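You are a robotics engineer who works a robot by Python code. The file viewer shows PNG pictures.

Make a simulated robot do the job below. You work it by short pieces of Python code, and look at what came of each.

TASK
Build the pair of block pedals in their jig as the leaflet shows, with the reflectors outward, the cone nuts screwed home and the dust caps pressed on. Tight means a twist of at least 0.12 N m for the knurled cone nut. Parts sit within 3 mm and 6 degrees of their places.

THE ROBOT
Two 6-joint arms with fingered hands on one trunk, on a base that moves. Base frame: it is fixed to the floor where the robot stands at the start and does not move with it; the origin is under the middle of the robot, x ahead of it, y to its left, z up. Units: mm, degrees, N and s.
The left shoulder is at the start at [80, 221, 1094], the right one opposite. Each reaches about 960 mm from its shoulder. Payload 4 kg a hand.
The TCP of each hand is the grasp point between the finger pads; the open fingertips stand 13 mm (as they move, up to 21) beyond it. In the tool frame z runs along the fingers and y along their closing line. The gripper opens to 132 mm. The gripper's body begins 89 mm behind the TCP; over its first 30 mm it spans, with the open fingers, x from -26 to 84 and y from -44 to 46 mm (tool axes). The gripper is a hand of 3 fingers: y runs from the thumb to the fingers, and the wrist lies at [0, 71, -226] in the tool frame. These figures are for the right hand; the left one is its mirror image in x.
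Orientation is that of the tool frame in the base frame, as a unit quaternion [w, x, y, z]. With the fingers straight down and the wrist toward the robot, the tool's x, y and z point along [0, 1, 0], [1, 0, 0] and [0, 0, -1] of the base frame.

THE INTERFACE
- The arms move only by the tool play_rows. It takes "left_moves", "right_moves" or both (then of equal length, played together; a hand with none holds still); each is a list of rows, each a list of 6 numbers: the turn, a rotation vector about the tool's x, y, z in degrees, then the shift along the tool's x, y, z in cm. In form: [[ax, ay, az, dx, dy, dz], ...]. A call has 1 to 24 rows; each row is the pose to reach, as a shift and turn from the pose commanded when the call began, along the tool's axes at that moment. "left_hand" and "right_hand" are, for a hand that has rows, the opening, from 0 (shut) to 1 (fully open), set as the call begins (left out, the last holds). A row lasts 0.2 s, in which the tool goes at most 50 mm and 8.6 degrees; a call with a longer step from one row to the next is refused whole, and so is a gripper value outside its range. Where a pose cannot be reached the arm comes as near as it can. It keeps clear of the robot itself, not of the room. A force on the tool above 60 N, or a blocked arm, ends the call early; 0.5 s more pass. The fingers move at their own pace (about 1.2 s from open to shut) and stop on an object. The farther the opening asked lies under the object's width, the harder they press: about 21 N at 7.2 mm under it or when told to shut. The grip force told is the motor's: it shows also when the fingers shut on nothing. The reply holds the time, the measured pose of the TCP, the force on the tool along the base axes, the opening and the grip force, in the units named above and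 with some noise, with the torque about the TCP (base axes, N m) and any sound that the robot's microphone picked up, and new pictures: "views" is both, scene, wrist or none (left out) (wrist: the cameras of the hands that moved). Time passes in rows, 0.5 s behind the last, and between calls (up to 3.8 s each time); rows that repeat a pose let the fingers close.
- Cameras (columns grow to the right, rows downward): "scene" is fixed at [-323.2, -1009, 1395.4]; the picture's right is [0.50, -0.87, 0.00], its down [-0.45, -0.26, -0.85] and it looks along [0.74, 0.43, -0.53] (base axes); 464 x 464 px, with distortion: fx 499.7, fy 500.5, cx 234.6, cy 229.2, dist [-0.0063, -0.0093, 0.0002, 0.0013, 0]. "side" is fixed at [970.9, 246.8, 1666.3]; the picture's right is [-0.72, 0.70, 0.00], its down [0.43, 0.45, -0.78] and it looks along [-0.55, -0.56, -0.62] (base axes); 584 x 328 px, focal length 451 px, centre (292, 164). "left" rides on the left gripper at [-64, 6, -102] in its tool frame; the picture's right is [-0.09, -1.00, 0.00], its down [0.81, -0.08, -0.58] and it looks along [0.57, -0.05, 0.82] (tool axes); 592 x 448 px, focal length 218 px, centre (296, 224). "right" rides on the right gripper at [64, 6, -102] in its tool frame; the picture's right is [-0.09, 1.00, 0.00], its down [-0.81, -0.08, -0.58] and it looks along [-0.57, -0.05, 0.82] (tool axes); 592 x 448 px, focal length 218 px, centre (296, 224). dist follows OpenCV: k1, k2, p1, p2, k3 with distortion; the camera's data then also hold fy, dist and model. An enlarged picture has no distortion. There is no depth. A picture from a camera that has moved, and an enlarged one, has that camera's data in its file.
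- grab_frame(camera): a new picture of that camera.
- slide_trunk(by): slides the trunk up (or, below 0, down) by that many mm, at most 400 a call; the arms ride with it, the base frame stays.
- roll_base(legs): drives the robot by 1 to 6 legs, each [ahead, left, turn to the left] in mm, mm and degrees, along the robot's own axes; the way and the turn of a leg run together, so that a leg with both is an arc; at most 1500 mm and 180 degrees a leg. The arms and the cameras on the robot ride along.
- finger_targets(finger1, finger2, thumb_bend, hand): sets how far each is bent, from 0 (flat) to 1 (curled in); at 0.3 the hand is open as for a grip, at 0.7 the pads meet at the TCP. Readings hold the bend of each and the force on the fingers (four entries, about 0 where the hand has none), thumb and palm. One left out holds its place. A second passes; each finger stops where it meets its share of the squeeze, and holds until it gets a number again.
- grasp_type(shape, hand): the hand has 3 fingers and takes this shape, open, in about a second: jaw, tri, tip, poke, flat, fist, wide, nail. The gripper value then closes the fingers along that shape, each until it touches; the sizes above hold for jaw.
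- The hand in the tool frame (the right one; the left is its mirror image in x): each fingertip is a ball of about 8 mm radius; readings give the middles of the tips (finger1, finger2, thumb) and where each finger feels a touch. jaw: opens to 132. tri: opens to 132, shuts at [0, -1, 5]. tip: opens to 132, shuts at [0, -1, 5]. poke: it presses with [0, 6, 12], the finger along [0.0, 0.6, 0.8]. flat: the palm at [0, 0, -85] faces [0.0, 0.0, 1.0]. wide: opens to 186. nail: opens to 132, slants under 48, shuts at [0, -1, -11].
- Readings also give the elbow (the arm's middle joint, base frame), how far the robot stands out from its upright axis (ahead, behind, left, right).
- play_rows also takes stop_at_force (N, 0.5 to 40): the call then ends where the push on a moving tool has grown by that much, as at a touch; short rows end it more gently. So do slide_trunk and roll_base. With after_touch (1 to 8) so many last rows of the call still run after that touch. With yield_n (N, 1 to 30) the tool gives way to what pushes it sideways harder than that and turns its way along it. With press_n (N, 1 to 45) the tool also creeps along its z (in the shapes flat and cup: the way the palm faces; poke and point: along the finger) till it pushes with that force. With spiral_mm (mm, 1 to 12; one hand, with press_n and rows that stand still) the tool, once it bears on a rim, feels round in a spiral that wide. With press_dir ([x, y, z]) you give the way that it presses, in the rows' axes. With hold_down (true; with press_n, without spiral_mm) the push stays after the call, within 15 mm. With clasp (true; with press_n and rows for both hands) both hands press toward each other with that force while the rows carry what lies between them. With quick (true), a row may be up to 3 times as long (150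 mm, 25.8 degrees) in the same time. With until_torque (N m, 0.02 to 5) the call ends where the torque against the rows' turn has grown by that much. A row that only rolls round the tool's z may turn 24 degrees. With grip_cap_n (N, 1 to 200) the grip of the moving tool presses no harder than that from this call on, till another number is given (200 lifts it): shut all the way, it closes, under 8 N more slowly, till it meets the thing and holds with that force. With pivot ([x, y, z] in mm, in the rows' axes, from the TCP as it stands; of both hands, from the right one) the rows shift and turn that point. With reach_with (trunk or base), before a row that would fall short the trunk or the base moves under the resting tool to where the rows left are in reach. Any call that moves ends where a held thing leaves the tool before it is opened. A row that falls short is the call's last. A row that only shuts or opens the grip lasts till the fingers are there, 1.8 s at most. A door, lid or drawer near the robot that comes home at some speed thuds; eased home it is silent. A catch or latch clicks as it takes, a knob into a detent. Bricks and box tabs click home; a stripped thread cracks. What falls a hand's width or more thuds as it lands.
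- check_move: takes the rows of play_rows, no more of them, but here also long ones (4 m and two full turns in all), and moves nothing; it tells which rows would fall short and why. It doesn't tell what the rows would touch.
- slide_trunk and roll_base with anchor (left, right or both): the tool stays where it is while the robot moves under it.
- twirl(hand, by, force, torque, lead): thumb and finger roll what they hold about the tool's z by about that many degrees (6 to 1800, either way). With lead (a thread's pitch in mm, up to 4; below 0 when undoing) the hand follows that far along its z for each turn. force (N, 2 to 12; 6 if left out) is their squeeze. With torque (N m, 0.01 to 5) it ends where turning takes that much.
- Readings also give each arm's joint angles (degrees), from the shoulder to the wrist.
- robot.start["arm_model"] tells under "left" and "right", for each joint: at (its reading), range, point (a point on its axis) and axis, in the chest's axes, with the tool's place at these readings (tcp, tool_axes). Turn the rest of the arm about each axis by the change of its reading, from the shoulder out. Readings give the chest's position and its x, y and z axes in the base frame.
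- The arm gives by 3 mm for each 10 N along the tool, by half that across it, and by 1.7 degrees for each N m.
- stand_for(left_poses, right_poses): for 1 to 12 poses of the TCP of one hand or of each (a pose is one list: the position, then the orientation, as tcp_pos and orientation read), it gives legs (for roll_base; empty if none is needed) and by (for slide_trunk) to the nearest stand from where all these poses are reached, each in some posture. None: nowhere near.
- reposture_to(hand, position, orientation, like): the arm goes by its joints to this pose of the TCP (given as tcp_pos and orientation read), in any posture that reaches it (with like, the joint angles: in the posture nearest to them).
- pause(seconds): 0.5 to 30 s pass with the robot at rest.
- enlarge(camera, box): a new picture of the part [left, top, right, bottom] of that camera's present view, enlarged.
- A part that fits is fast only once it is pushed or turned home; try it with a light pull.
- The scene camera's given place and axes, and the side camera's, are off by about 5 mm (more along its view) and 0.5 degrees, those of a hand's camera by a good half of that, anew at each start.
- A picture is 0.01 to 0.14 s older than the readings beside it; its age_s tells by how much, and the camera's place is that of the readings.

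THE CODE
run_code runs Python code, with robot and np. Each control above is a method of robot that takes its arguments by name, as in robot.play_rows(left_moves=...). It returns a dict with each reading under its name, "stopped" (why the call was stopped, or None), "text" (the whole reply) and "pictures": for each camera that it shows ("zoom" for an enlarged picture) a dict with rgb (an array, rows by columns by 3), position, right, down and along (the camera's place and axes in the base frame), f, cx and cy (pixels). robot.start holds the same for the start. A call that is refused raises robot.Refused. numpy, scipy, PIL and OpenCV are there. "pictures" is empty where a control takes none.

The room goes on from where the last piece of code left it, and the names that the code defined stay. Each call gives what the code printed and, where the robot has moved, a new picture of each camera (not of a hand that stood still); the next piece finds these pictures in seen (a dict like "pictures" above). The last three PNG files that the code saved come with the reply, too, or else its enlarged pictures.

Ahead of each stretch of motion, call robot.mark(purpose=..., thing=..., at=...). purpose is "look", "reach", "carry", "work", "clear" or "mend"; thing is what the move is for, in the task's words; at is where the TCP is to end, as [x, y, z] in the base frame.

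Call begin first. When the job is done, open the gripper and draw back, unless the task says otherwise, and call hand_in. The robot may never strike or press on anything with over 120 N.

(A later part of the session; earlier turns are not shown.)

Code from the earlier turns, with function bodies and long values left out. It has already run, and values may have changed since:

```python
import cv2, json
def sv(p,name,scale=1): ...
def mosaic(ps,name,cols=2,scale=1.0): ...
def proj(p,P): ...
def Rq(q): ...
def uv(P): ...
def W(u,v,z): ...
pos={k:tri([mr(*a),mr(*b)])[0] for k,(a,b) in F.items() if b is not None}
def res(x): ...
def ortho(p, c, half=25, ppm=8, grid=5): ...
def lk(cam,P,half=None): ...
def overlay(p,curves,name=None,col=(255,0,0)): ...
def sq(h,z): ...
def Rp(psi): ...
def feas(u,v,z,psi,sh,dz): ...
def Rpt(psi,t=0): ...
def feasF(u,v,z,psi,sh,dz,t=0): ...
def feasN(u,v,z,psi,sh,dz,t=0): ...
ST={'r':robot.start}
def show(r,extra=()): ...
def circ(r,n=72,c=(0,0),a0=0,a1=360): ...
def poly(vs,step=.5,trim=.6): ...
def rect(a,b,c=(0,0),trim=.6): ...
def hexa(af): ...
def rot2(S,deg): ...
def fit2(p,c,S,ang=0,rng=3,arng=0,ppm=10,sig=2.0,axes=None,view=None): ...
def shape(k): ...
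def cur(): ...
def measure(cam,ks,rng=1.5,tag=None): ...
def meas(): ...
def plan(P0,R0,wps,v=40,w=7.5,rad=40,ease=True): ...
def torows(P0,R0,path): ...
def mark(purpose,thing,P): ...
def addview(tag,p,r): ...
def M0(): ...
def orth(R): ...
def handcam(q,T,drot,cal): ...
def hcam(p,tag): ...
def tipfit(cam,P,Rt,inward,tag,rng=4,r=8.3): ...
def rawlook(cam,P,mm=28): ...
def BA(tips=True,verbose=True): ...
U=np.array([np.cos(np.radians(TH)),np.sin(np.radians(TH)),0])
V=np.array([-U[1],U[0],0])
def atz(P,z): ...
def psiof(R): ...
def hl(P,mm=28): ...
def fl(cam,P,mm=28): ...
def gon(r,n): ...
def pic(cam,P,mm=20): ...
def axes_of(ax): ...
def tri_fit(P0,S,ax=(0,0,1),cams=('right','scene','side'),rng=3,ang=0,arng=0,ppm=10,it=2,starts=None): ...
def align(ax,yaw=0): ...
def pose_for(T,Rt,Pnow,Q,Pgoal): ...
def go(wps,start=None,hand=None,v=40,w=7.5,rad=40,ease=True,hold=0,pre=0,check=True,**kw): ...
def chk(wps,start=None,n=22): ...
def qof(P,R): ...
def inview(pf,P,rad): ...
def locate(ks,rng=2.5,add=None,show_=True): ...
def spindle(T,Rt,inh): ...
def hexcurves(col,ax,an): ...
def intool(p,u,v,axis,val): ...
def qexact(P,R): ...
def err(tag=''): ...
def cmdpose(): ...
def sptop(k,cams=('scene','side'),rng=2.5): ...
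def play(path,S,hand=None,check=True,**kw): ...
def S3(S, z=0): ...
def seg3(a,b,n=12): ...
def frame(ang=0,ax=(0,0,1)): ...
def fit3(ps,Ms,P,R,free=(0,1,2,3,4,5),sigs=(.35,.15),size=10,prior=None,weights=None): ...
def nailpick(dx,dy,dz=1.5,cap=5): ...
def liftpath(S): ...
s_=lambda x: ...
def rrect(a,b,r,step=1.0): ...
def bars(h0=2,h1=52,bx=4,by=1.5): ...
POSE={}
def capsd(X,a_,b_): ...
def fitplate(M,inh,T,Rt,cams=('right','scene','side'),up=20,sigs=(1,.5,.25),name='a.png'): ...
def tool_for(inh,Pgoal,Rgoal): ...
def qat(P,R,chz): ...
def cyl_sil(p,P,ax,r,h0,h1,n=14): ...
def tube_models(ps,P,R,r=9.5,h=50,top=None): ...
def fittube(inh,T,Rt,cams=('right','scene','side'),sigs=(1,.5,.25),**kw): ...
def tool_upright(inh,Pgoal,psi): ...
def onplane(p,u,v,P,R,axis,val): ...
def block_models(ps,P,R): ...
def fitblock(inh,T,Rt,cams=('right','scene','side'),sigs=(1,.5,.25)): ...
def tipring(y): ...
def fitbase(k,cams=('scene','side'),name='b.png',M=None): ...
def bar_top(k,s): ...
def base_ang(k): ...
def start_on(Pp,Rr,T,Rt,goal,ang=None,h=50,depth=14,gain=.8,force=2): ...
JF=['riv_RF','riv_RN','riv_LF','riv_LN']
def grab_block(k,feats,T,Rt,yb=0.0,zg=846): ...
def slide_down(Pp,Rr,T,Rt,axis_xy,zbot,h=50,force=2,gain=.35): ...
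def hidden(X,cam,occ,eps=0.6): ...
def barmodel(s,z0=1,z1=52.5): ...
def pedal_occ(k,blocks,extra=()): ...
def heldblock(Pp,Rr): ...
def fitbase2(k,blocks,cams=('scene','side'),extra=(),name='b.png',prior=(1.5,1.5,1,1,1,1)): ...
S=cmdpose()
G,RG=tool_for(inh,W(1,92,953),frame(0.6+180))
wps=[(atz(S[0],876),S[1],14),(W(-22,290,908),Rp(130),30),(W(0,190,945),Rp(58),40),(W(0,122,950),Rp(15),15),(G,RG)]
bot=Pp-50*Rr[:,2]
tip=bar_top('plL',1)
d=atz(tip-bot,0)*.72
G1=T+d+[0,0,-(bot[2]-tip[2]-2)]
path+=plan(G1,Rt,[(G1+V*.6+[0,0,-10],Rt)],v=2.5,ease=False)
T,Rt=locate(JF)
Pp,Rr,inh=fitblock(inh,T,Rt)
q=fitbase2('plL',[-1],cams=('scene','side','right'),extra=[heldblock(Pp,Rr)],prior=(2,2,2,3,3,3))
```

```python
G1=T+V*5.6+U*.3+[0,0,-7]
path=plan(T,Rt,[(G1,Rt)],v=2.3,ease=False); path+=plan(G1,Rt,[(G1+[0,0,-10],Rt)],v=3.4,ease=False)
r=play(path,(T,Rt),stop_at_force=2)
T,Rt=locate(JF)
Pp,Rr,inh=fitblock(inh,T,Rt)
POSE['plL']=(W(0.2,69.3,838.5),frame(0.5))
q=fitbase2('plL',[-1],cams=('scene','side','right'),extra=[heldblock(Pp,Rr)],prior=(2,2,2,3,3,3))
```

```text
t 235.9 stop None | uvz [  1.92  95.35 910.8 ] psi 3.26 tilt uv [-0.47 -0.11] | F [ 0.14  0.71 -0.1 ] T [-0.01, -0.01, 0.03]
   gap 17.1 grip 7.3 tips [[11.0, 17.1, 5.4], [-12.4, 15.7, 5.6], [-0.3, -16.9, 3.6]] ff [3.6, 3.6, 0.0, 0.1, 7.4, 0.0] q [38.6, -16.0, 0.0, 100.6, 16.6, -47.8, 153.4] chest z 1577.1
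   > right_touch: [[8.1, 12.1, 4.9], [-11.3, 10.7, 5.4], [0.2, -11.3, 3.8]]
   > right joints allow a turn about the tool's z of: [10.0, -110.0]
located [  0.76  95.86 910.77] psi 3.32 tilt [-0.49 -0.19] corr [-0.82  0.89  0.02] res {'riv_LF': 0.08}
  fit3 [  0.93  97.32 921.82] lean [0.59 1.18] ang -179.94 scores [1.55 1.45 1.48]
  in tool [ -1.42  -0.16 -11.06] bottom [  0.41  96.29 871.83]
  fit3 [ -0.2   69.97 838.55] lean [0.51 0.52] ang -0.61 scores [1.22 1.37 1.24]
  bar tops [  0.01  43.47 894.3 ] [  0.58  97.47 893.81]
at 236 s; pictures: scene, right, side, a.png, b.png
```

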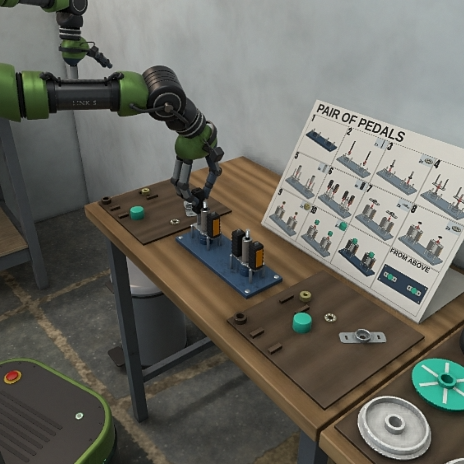

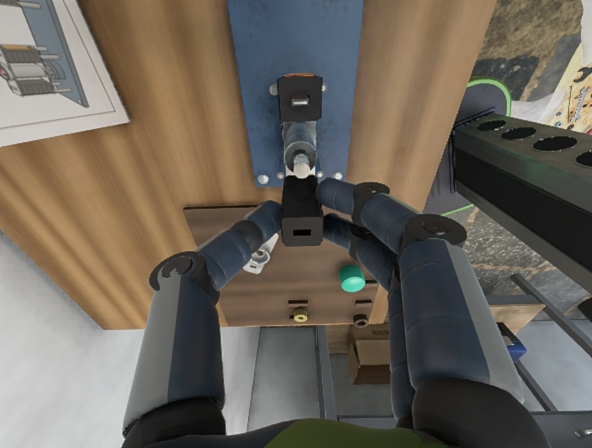

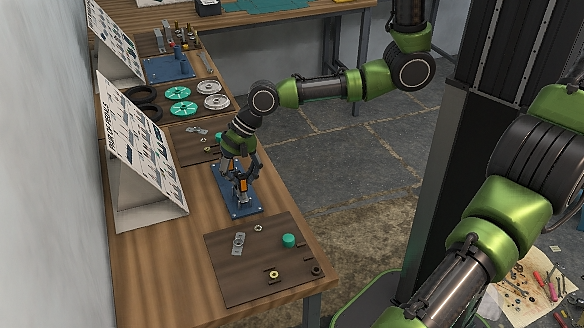

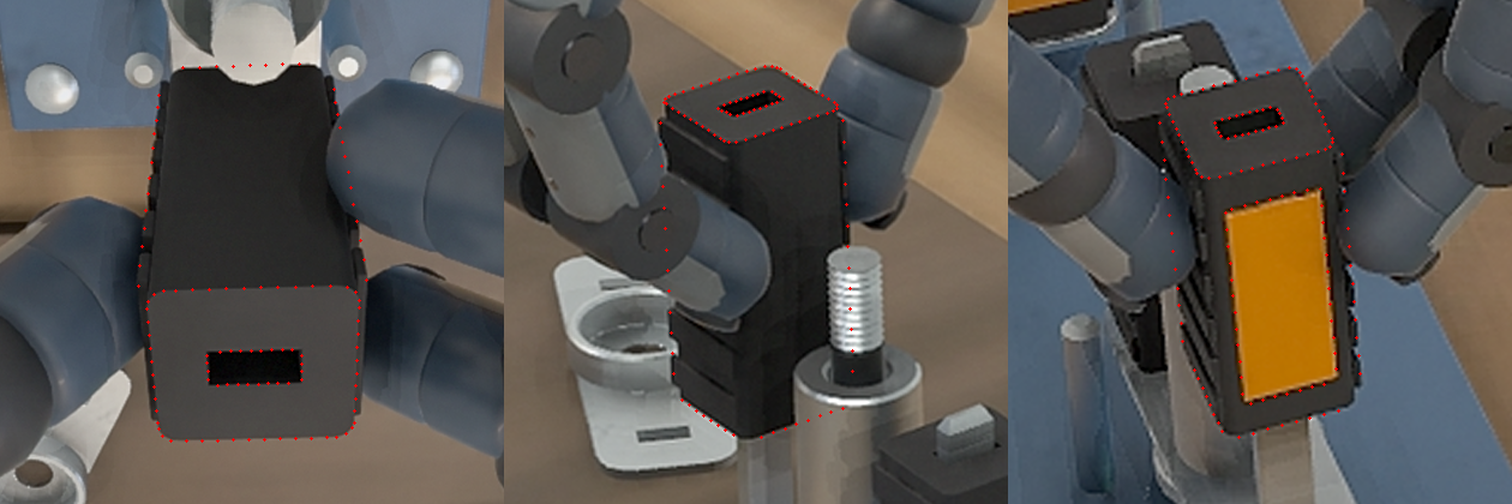

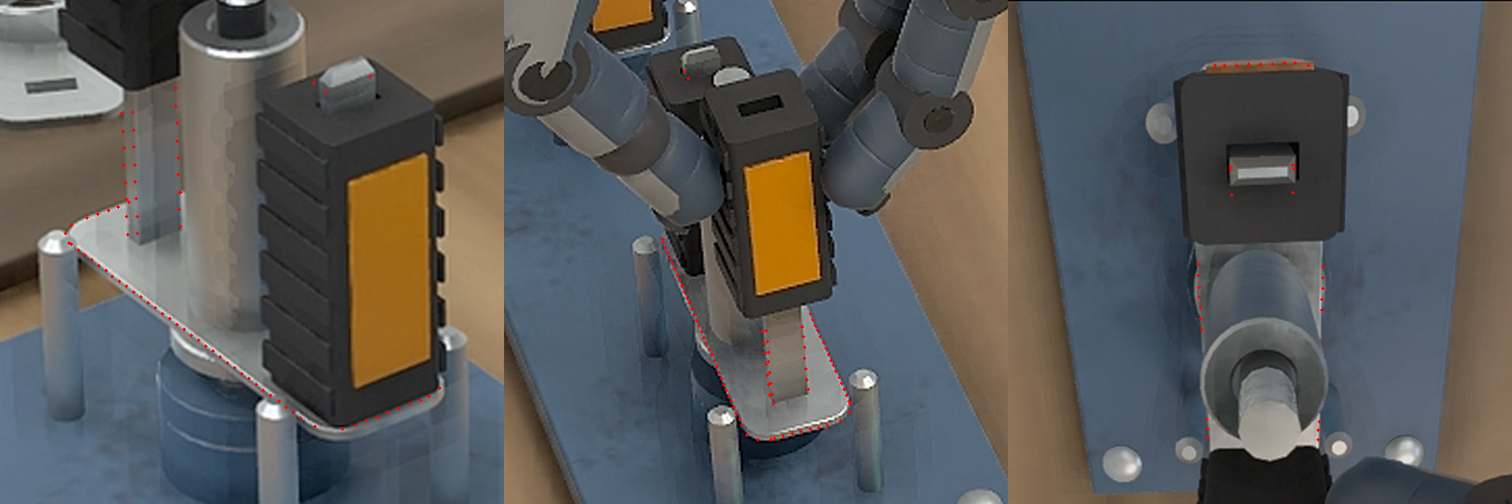

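```python
r=slide_down(Pp,Rr,T,Rt,W(0.2,97,860),839.3)
T,Rt=locate(JF+['capL','nutL'])
Pp,Rr,inh=fitblock(inh,T,Rt)
q=fitbase2('plL',[-1,1],cams=('scene','side','right'),prior=(2,2,2,3,3,3))
```

```text
t 238.1 stop None | uvz [  0.54  96.84 880.1 ] psi 3.26 tilt uv [-0.47 -0.11] | F [ 0.34 -0.29  1.  ] T [-0.03, 0.02, 0.0]
   gap 16.3 grip 6.9 tips [[12.7, 16.8, 5.9], [-12.4, 15.7, 5.6], [-0.3, -16.9, 3.6]] ff [3.4, 3.7, 0.0, 0.0, 7.0, 0.0] q [38.5, -14.9, 0.0, 94.3, 18.0, -42.8, 151.4] chest z 1577.1
   > right_touch: [[7.8, 12.2, 5.7], [-11.5, 11.0, 5.5], [-0.7, -10.3, 4.0]]
   > right joints allow a turn about the tool's z of: [10.0, -130.0]
located [  0.12  96.39 879.35] psi 3.35 tilt [-0.43 -0.25] corr [-0.99 -0.03 -0.61] res {'riv_LF': 0.16, 'capL': 0.03, 'nutL': 0.06}
  fit3 [ -0.02  97.61 890.1 ] lean [-0.22  0.51] ang 179.95 scores [1.18 1.15 1.24]
  in tool [ -1.19   0.15 -10.76] bottom [  0.17  97.17 840.11]
  fit3 [  0.55  69.63 839.15] lean [-0.62  0.3 ] ang -0.15 scores [1.16 1.02 1.25]
  bar tops [ -0.13  42.92 894.79] [  0.02  96.92 894.5 ]
at 238 s; pictures: scene, right, side, a.png, b.png
```

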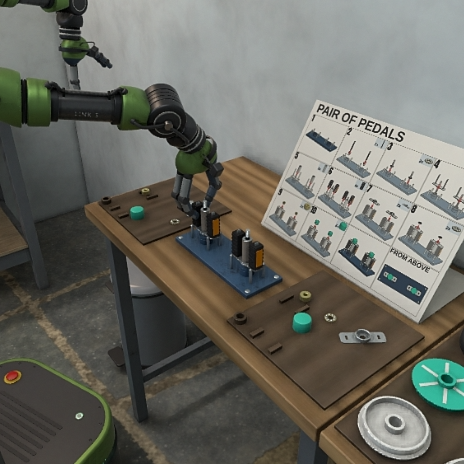

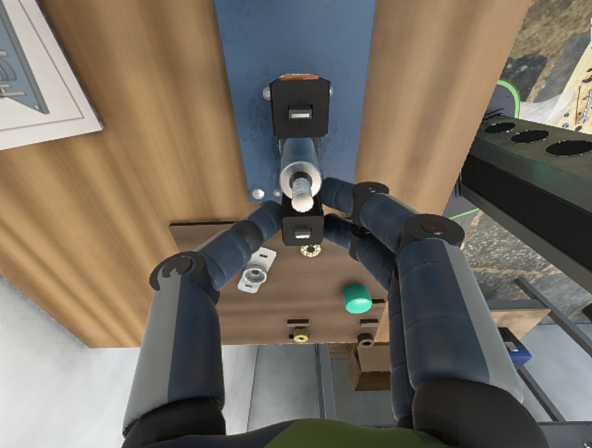

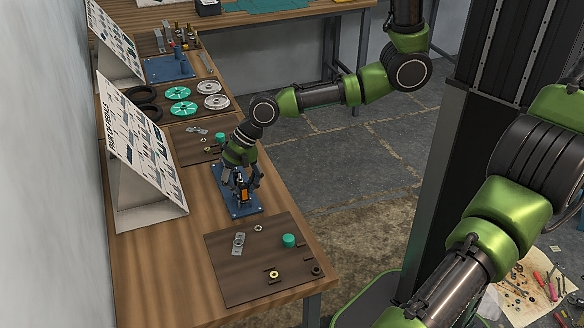

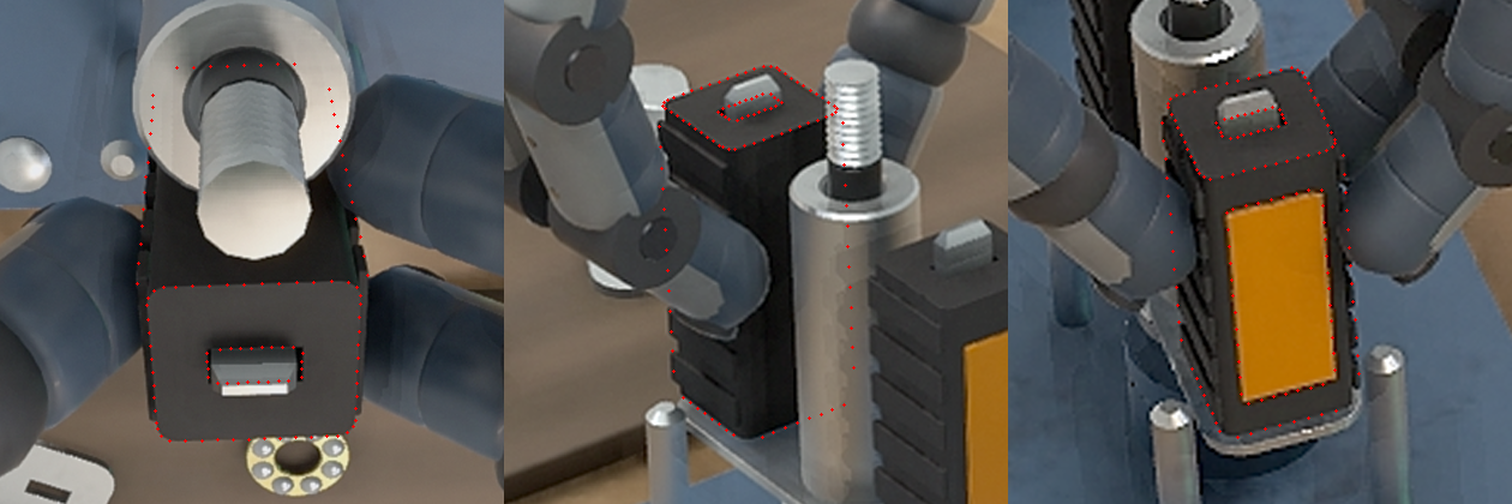

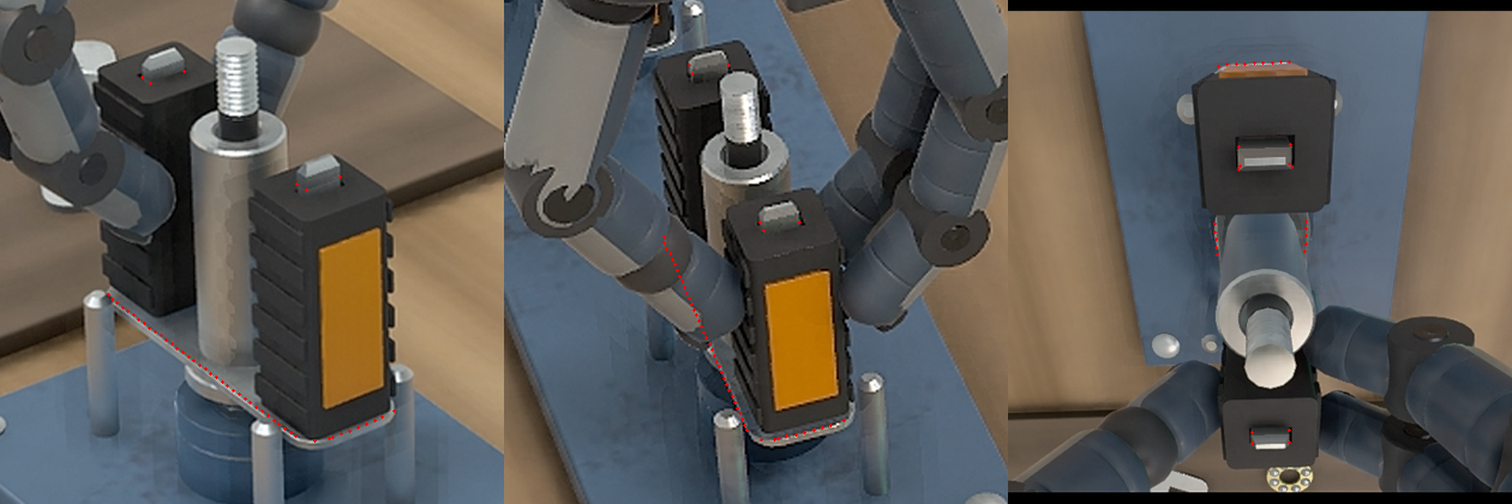

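```python
def endmodel(cam=None,P=None,R=None,hr=6.4):
    O=S3(rrect(24,76,5.5)); O=O[np.abs(O[:,1])>7]
    M=np.vstack([O,S3(rect(9.2,4.2,(0,27),trim=.4)),S3(rect(9.2,4.2,(0,-27),trim=.4))])
    if cam is not None:
        M=M[~hidden(P+M[:,:3]@R.T,cam,[('cyl',P+R[:,2]*3.2,R,13.3,3.4)],eps=0)]
    return np.vstack([M,S3(circ(13,60),hr),S3(circ(11,50),hr)])
def fitend(P0,R0,cams=('right','scene','side'),name='a.png',sigs=(1,.5,.25),occ=(),**kw):
    pp=[pic(c,P0,48) for c in cams]; Ms=[]
    for p in pp:
        M=endmodel(p['position'],P0,R0)
        if len(occ): M=M[~hidden(P0+M[:,:3]@R0.T,p['position'],occ)]
        Ms.append(M)
    Pp,Rr,im=fit3(pp,Ms,P0,R0,sigs=sigs,size=30,**kw); mosaic(im,name,3,1.2); return Pp,Rr
print(uv(pos['endL']),uv(pos['endR']))
POSE['endL']=fitend(atz(pos['endL'],807.7),frame(-26),free=(0,1,2,5))
POSE['endR']=fitend(atz(pos['endR'],807.7),frame(53.7),cams=('scene','side'),name='b.png',free=(0,1,2,5))
S=cmdpose()
H=atz(POSE['endL'][0],845); RH=Rpt(154,2.3)
wps=[(atz(S[0],935),S[1],20),(W(35,180,915),Rp(85),40),(atz(H,865),Rpt(150,2.3),10),(H,RH)]
print(chk(wps,S))
for P,R,*_ in wps: print(uv(P),qat(P,R,1577.1))
```

```text
[ 52.27 215.1  814.13] [  43.04 -323.6   814.2 ]
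  fit3 [ 52.88 215.55 807.82] lean [0. 0.] ang -26.13 scores [1.68 0.43 1.83]
  fit3 [  42.31 -324.37  807.85] lean [0. 0.] ang 53.76 scores [2.   2.11]
every row is in reach /22
[  0.53  95.83 935.  ] ([39, -17, 105, 16, -52, 155], 0.0)
[ 35. 180. 915.] ([32, -2, 88, 40, -90, 84], 0.0)
[ 52.88 215.55 865.  ] ([20, 12, 63, 20, -107, 33], 0.0)
[ 52.88 215.55 845.  ] ([20, 14, 57, 18, -104, 28], 0.0)
at 238 s; pictures: scene, side, a.png, b.png
```

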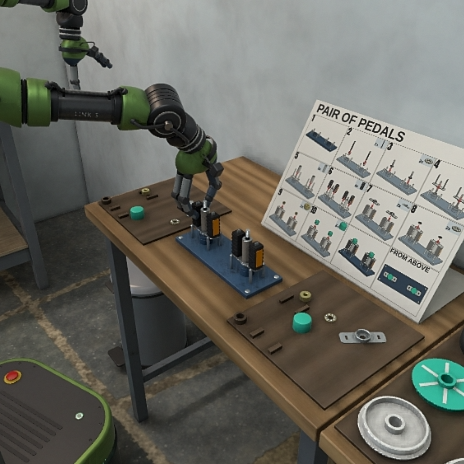

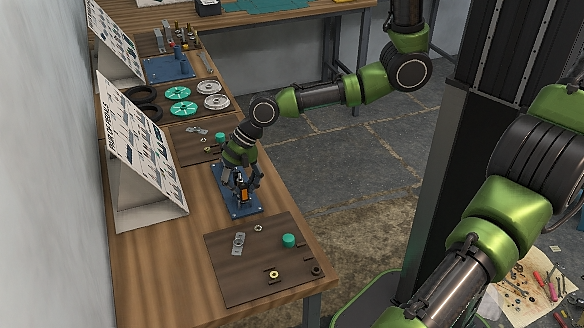

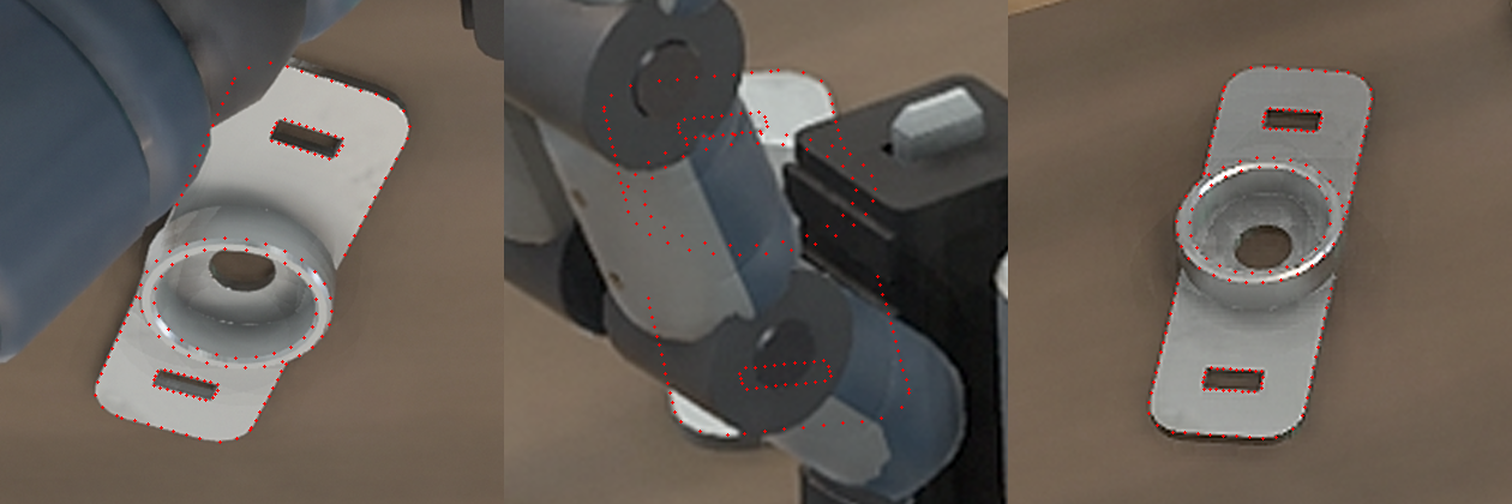

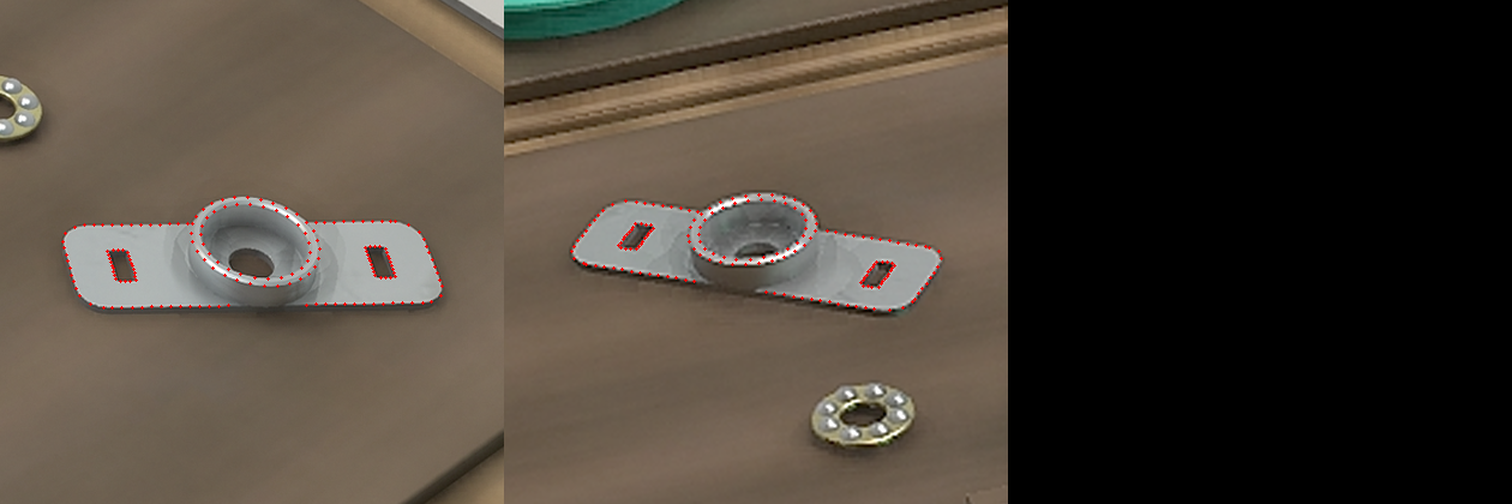

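```python
S=cmdpose()
mark('clear','rubber block',atz(S[0],935))
S1=(S[0]+[0,0,-1.0],S[1])
play([S1,S1],S,hand=0.27)
RH=Rpt(153.9,2.3); H=atz(POSE['endL'][0]-RH@[0,1.4,5],845)
wps=[(atz(S[0],935),S[1],20),(W(35,180,915),Rp(85),40),(atz(H,865),Rpt(150,2.3),10),(H,RH)]
mark('reach','end plate',atz(H,821.5))
r=go(wps,start=S1,v=40,w=8.2)
LF=['riv_LF','riv_LN','riv_RN','ringL1','capL','nutL']
T,Rt=locate(LF)
Pe,Re=fitend(*POSE['endL'],free=(0,1,2,5))
print('cup rim in tool',Rt.T@(Pe+[0,0,6.4]-T))
```

```text
t 239.4 stop None | uvz [  0.31  96.09 877.4 ] psi 3.26 tilt uv [-0.47 -0.11] | F [-0.09 -0.04 -0.3 ] T [-0.01, 0.02, 0.0]
   gap 34.2 grip 0.0 tips [[12.0, 25.9, 5.6], [-11.4, 25.4, 6.1], [0.0, -27.5, 4.6]] ff [0.0, 0.0, 0.0, 0.1, 0.0, 0.0] q [38.5, -14.9, 0.0, 94.0, 18.1, -42.5, 151.2] chest z 1577.1
   > right joints allow a turn about the tool's z of: [10.0, -130.0]
t 244.2 stop None | uvz [ 50.19 214.73 845.2 ] psi 154.01 tilt uv [ 1.84 -0.78] | F [-0.23 -0.75 -0.1 ] T [-0.01, -0.02, -0.04]
   gap 34.2 grip 0.0 tips [[12.0, 25.9, 5.6], [-11.4, 25.4, 6.1], [0.0, -27.5, 4.6]] ff [0.0, 0.1, 0.1, 0.0, 0.0, 0.0] q [19.8, 13.3, 0.0, 57.6, 17.8, -104.4, 27.8] chest z 1578.9
   > right joints allow a turn about the tool's z of: [140.0, -210.0]
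located [ 50.53 215.78 844.57] psi 154.01 tilt [ 1.83 -0.77] corr [ 0.32  0.6  -0.48] res {'riv_LF': 0.04, 'riv_LN': 0.01, 'ringL1': 0.12, 'capL': 0.06}
  fit3 [ 52.77 215.51 807.77] lean [0. 0.] ang -26.07 scores [2.03 1.34 2.26]
cup rim in tool [ 0.68  1.08 30.45]
at 244 s; pictures: scene, right, side, a.png
```

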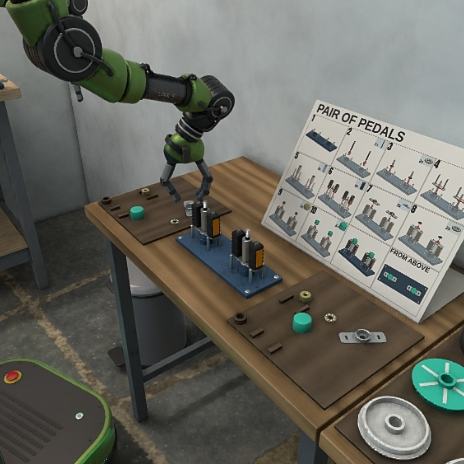

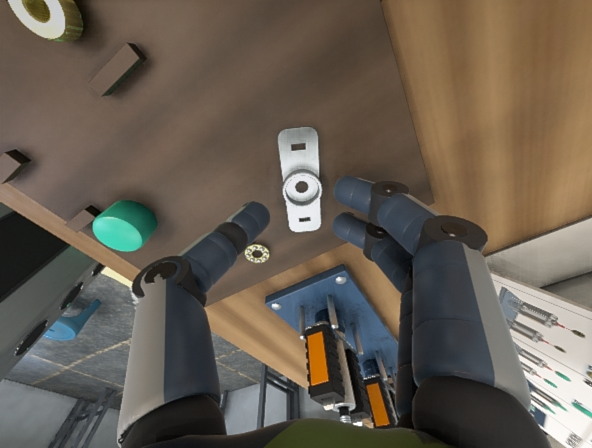

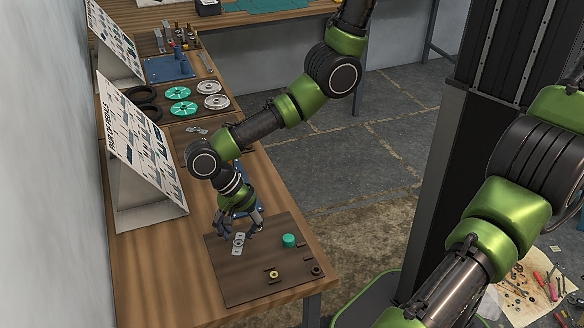

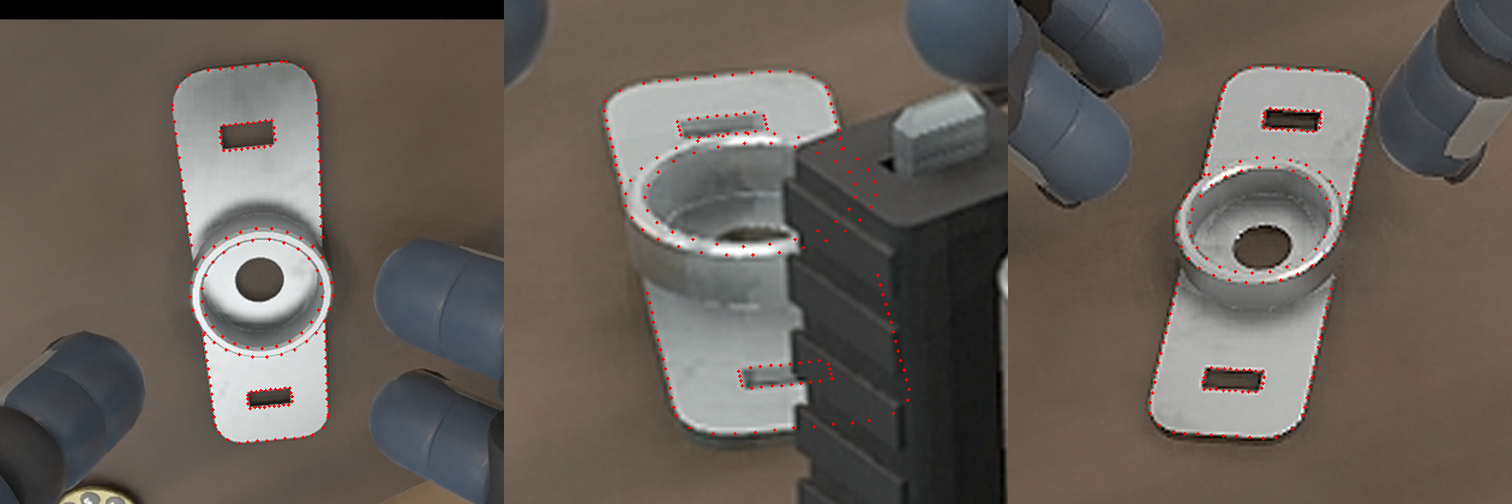

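```python
POSE['endL']=(Pe,Re)
G=atz(Pe-Rt@[0,1.4,7],823); G=T+np.r_[(G-T)[:2]*.7,(G-T)[2]]
go([(G,Rt)],start=(T,Rt),v=9)
T,Rt=locate(LF); d=Rt.T@(Pe+[0,0,6.4]-T); print('rim in tool',d)
assert abs(d[0])<2.5 and abs(d[1]-1.4)<2.5
dx,dy=(d[0]*.5,(d[1]-1.4)*.5) if np.hypot(d[0],d[1]-1.4)>1.2 else (0,0)
r=nailpick(float(dx),float(dy),dz=1.2,cap=10)
T,Rt=locate(LF)
Pe,Re=fitend(Pe,Re); inh=(Rt.T@(Pe-T),Rt.T@Re); print(inh[0])
```

```text
t 245.8 stop None | uvz [ 51.49 216.03 824.  ] psi 154.01 tilt uv [ 1.84 -0.78] | F [ 0.32 -0.52 -0.5 ] T [-0.02, -0.02, -0.05]
   gap 34.2 grip 0.0 tips [[12.0, 25.9, 5.6], [-11.4, 25.4, 6.1], [0.0, -27.5, 4.6]] ff [0.0, 0.0, 0.0, 0.0, 0.1, 0.0] q [19.8, 15.4, 0.0, 50.6, 17.6, -99.7, 26.4] chest z 1578.9
   > right joints allow a turn about the tool's z of: [140.0, -210.0]
located [ 49.93 216.07 823.67] psi 154.06 tilt [ 1.84 -0.77] corr [-1.43  0.33 -0.34] res {'riv_LF': 0.08, 'riv_LN': 0.03, 'ringL1': 0.09, 'capL': 0.04}
rim in tool [0.72 2.47 9.59]
t 246.7 stop None | uvz [ 51.75 215.92 820.3 ] psi 154.01 tilt uv [ 1.84 -0.78] | F [-0.02 -0.22  3.2 ] T [0.08, 0.06, 0.04]
   gap 34.1 grip 0.0 tips [[12.0, 25.9, 5.6], [-11.4, 25.4, 6.1], [0.0, -27.5, 4.6]] ff [0.0, 0.0, 0.1, 0.0, 3.8, 0.0] q [19.8, 16.2, 0.0, 48.9, 17.6, -98.9, 26.1] chest z 1578.9
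   > right_mean force: [0.16, 0.58, 1.84]
   > right_touch: [-, -, [-1.8, -28.9, 14.6]]
   > right joints allow a turn about the tool's z of: [140.0, -210.0]
t 248.3 stop None | uvz [ 51.58 216.07 820.2 ] psi 154.01 tilt uv [ 2.24 -1.04] | F [-0.28  0.42  2.9 ] T [0.03, 0.01, 0.0]
   gap 17.5 grip 10.2 tips [[12.3, 14.8, 4.9], [-11.9, 15.0, 5.6], [0.0, -19.5, 4.4]] ff [5.2, 4.5, 0.0, 0.0, 9.5, 0.0] q [19.6, 15.8, 0.0, 49.6, 17.4, -98.8, 26.4] chest z 1578.8
   > right_mean force: [-0.12, 0.62, 2.66]
   > right_touch: [[8.2, 11.0, 6.8], [-7.1, 10.9, 6.4], [0.1, -12.5, 5.2]]
   > right joints allow a turn about the tool's z of: [140.0, -210.0]
located [ 50.85 216.53 820.95] psi 153.99 tilt [ 2.16 -1.01] corr [-0.89  0.71  0.67] res {'riv_LF': 0.05, 'riv_LN': 0.07, 'ringL1': 0.06, 'capL': 0.01}
  fit3 [ 51.47 216.52 807.72] lean [ 0.87 -0.57] ang -26.75 scores [1.66 1.21 1.88]
[ 0.26  0.01 13.24]
at 248 s; pictures: scene, right, side, a.png
```

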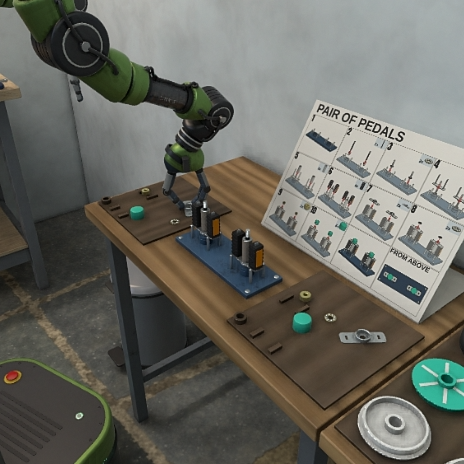

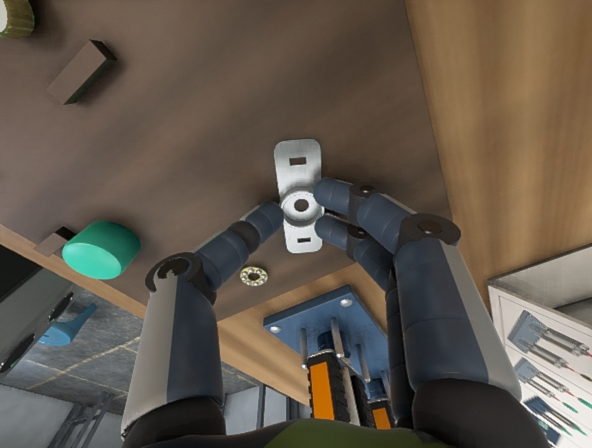

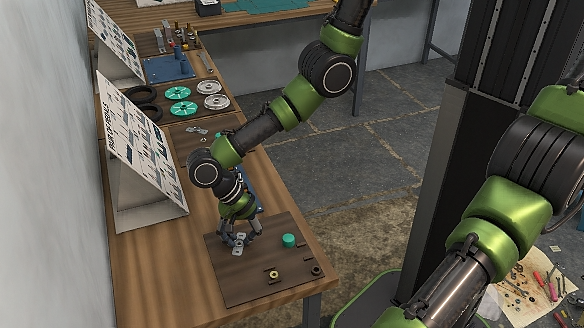

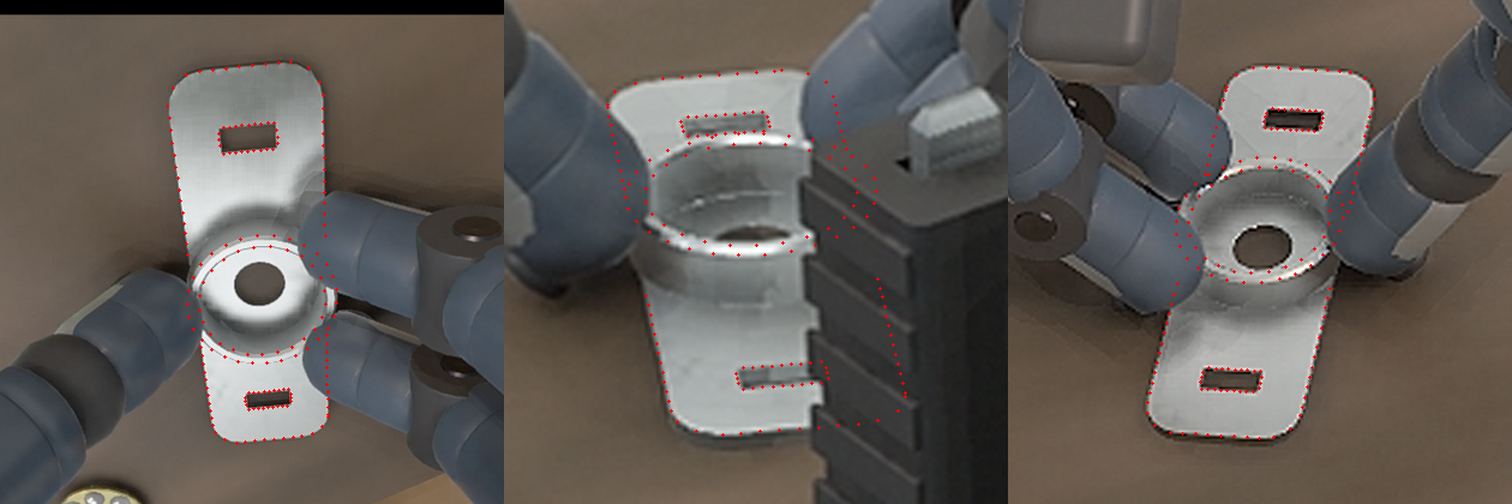

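```python
S=cmdpose()
spL,ims=sptop('topL'); 
G,RG=tool_for(inh,atz(spL,917),frame(180))
print(uv(G),psiof(RG))
L=liftpath(S)
wps=[(W(42,192,900),Rp(112),30),(W(12,120,936),Rp(35),30),(atz(G,G[2]+4),RG,6),(G,RG)]
print(chk(wps,L[-1]))
mark('carry','end plate',atz(G,904))
r=play(L,S)
print(r['right_finger forces'])
assert min(r['right_finger forces'][k] for k in(0,1,4))>2
r=go(wps,start=L[-1],v=35,w=8)
T,Rt=locate(JF)
Pe,Re=fitend(T+Rt@inh[0],Rt@inh[1]); inh=(Rt.T@(Pe-T),Rt.T@Re); print(inh[0])
```

```text
fit [  0.03  69.84 907.7 ] miss [0.05 0.05] ang [0.0, 0.0] score [0.87, 1.25]
[  0.83  70.09 930.22] 0.7501247067450549
every row is in reach /21
t 249.7 stop None | uvz [ 50.69 217.43 848.8 ] psi 154.01 tilt uv [ 2.24 -1.04] | F [-0.48  0.12 -0.4 ] T [0.0, 0.03, 0.02]
   gap 13.3 grip 10.0 tips [[11.4, 11.2, 3.7], [-11.9, 11.0, 4.1], [-0.2, -14.0, 2.6]] ff [3.4, 3.7, 0.0, 0.1, 5.5, 0.0] q [19.5, 12.8, 0.0, 59.2, 17.9, -105.1, 28.5] chest z 1578.8
   > right_touch: [[7.3, 9.3, 13.1], [-6.8, 8.2, 12.9], [0.0, -14.8, 12.8]]
   > right joints allow a turn about the tool's z of: [140.0, -210.0]
[3.4, 3.7, 0.0, 0.1, 5.5, 0.0]
t 254.5 stop None | uvz [  0.73  70.15 930.  ] psi 0.78 tilt uv [-3.21 -0.09] | F [-0.15 -0.17 -1.1 ] T [0.0, -0.03, 0.03]
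   gap 13.4 grip 10.0 tips [[11.4, 11.2, 3.7], [-11.9, 11.0, 4.1], [-0.2, -14.0, 2.6]] ff [3.6, 3.6, 0.0, 0.0, 5.3, 0.0] q [42.4, -14.0, 0.0, 102.9, 14.9, -54.8, 154.4] chest z 1578.8
   > right_touch: [[7.3, 8.6, 13.6], [-6.6, 9.3, 13.1], [0.2, -15.0, 13.0]]
   > right joints allow a turn about the tool's z of: [10.0, -100.0]
located [  0.26  70.   929.9 ] psi 0.72 tilt [-3.31 -0.13] corr [-0.85  0.27 -0.11] res {'riv_LF': 0.06}
  fit3 [  1.15  69.4  912.09] lean [3.53 1.15] ang 179.95 scores [1.09 0.74 0.91]
[ 0.59 -1.91 17.73]
at 254 s; pictures: scene, right, side, a.png
```

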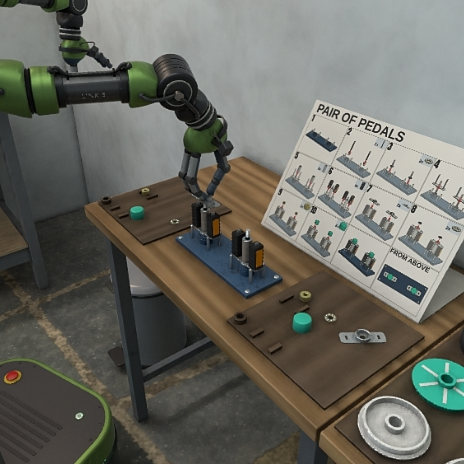

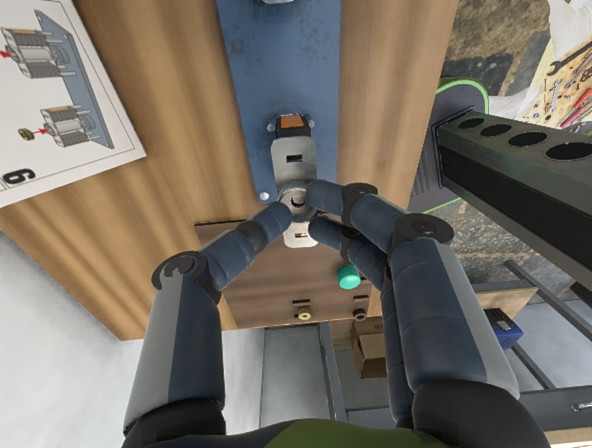

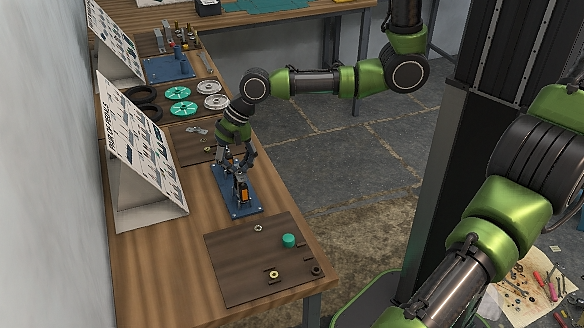

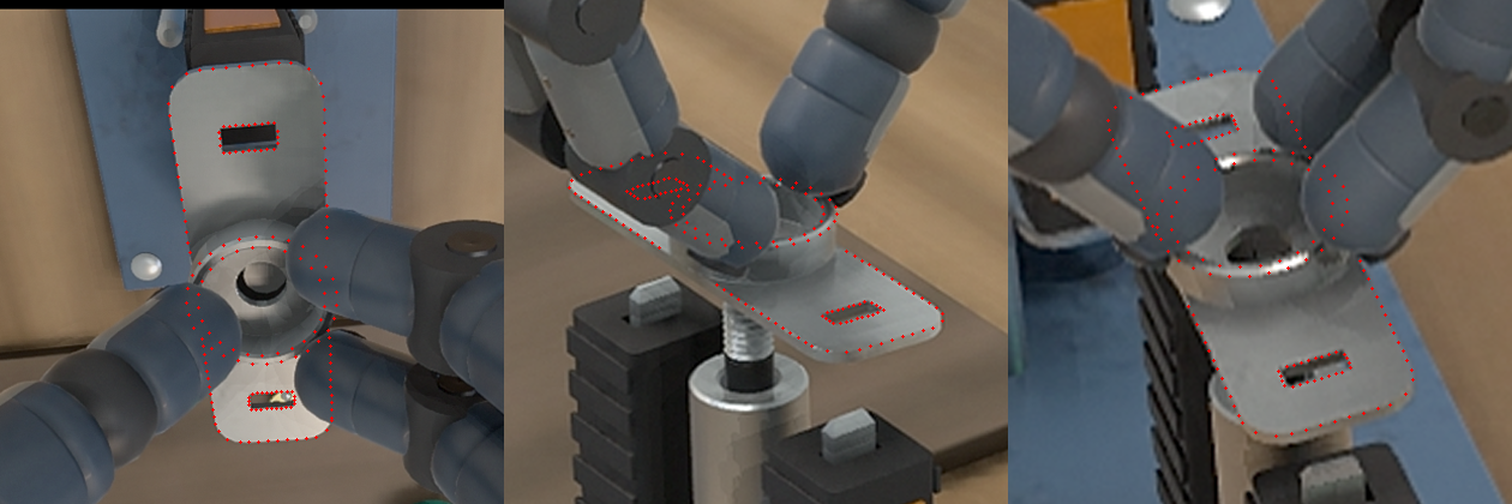

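```python
POSE['plL']=(W(0.2,69.6,838.5),frame(-0.1))
ims=[]
for s in (-1,1):
    for c in ('scene','side'):
        P=bar_top('plL',s); p=pic(c,P,10); a=proj(p,P); ppm=p['f']/((P-p['position'])@p['along']); k=420/(20*ppm)
        im=cv2.warpAffine((255*(np.asarray(p['rgb'])/255.)**.75).astype(np.uint8),np.array([[k,0,210-k*a[0]],[0,k,210-k*a[1]]]),(420,420),flags=cv2.INTER_CUBIC)
        M=np.vstack([S3(rect(6,1.2,trim=.1)),S3(rect(8,3,trim=.1),-2)])
        for q in (proj(p,P+M[:,:3]@POSE['plL'][1].T)-a)*k+210: cv2.circle(im,(int(q[0]),int(q[1])),1,(255,0,0),-1)
        ims.append(im)
mosaic(ims,'a.png',4)
heldend=lambda Pe,Re:[('box',Pe-Re[:,2],Re,(12,38,1.5)),('cyl',Pe+Re[:,2]*3,Re,13,3.5)]
q=fitbase2('plL',[-1,1],cams=('scene','side'),extra=heldend(Pe,Re),prior=(1,1,.5,1,1,1))
```

```text
fit3 [  0.1   69.27 839.46] lean [-0.08  0.57] ang -0.69 scores [1.36 1.37]
  bar tops [ -0.31  42.82 895.23] [  0.35  96.82 894.69]
at 254 s; pictures: a.png, b.png
```

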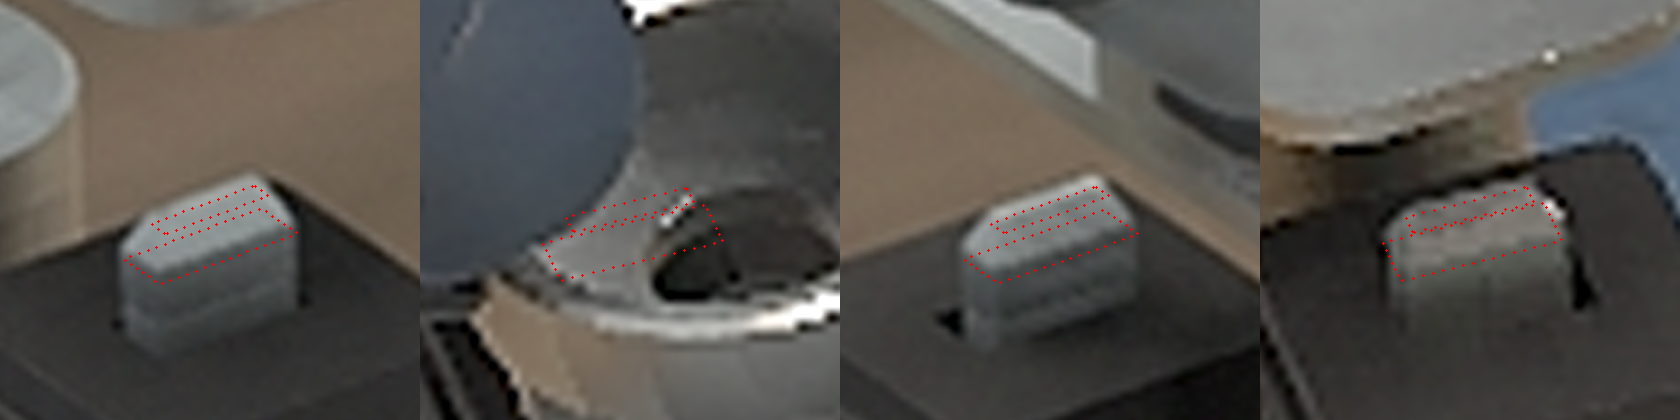

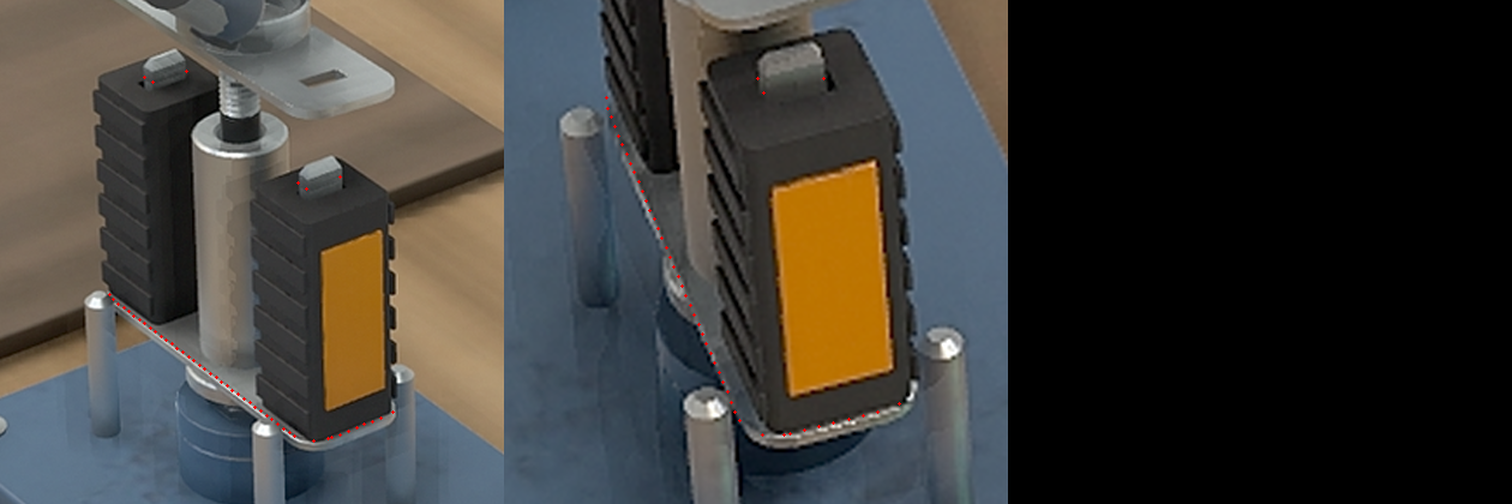

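```python
def finger_occ(T,Rt,ang=44):
    occ=[]
    for t in np.array(ST['r']['right_fingertips'],float):
        s=np.sign(t[1]); d=np.array([0,s*np.cos(np.radians(ang)),-np.sin(np.radians(ang))])
        Rr=np.array([[1,0,0],np.cross(d,[1,0,0]),d]).T
        occ.append(('cyl',T+Rt@(t+d*17),Rt@Rr,9.3,24))
        occ.append(('cyl',T+Rt@(t+d*38),Rt@Rr,13,16))
        j=t+d*42; d2=np.array([0,s*.15,-.99]); R2=np.array([[1,0,0],np.cross(d2,[1,0,0]),d2]).T
        occ.append(('cyl',T+Rt@(j+d2*30),Rt@R2,13,36))
    return occ
def endmodel(cam=None,P=None,R=None,hr=6.4):
    O=S3(rrect(24,76,5.5)); O=O[np.abs(O[:,1])>7]
    M=np.vstack([O,S3(rect(9.2,4.2,(0,27),trim=.4)),S3(rect(9.2,4.2,(0,-27),trim=.4))])
    M=M[~hidden(P+M[:,:3]@R.T,cam,[('cyl',P+R[:,2]*3.2,R,13.3,3.4)],eps=0)]
    return np.vstack([M,S3(circ(12.8,60),hr),S3(circ(11,50),hr)])
Pe,Re=fitend(Pe,Re,occ=finger_occ(T,Rt),sigs=(.5,.25,.15)); inh=(Rt.T@(Pe-T),Rt.T@Re); print(inh[0])
p=hl(Pe,14); sv(p,'b.png',1.3)
spL,ims=sptop('topL',cams=('scene',)) if False else (spL,None)
print(proj(p,spL),proj(p,Pe))
```

```text
fit3 [  1.13  69.46 912.05] lean [3.69 1.21] ang -179.99 scores [1.36 1.09 1.48]
[ 0.53 -1.9  17.77]
[309.68 235.63] [301.64 253.76]
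at 254 s; pictures: a.png, b.png
```

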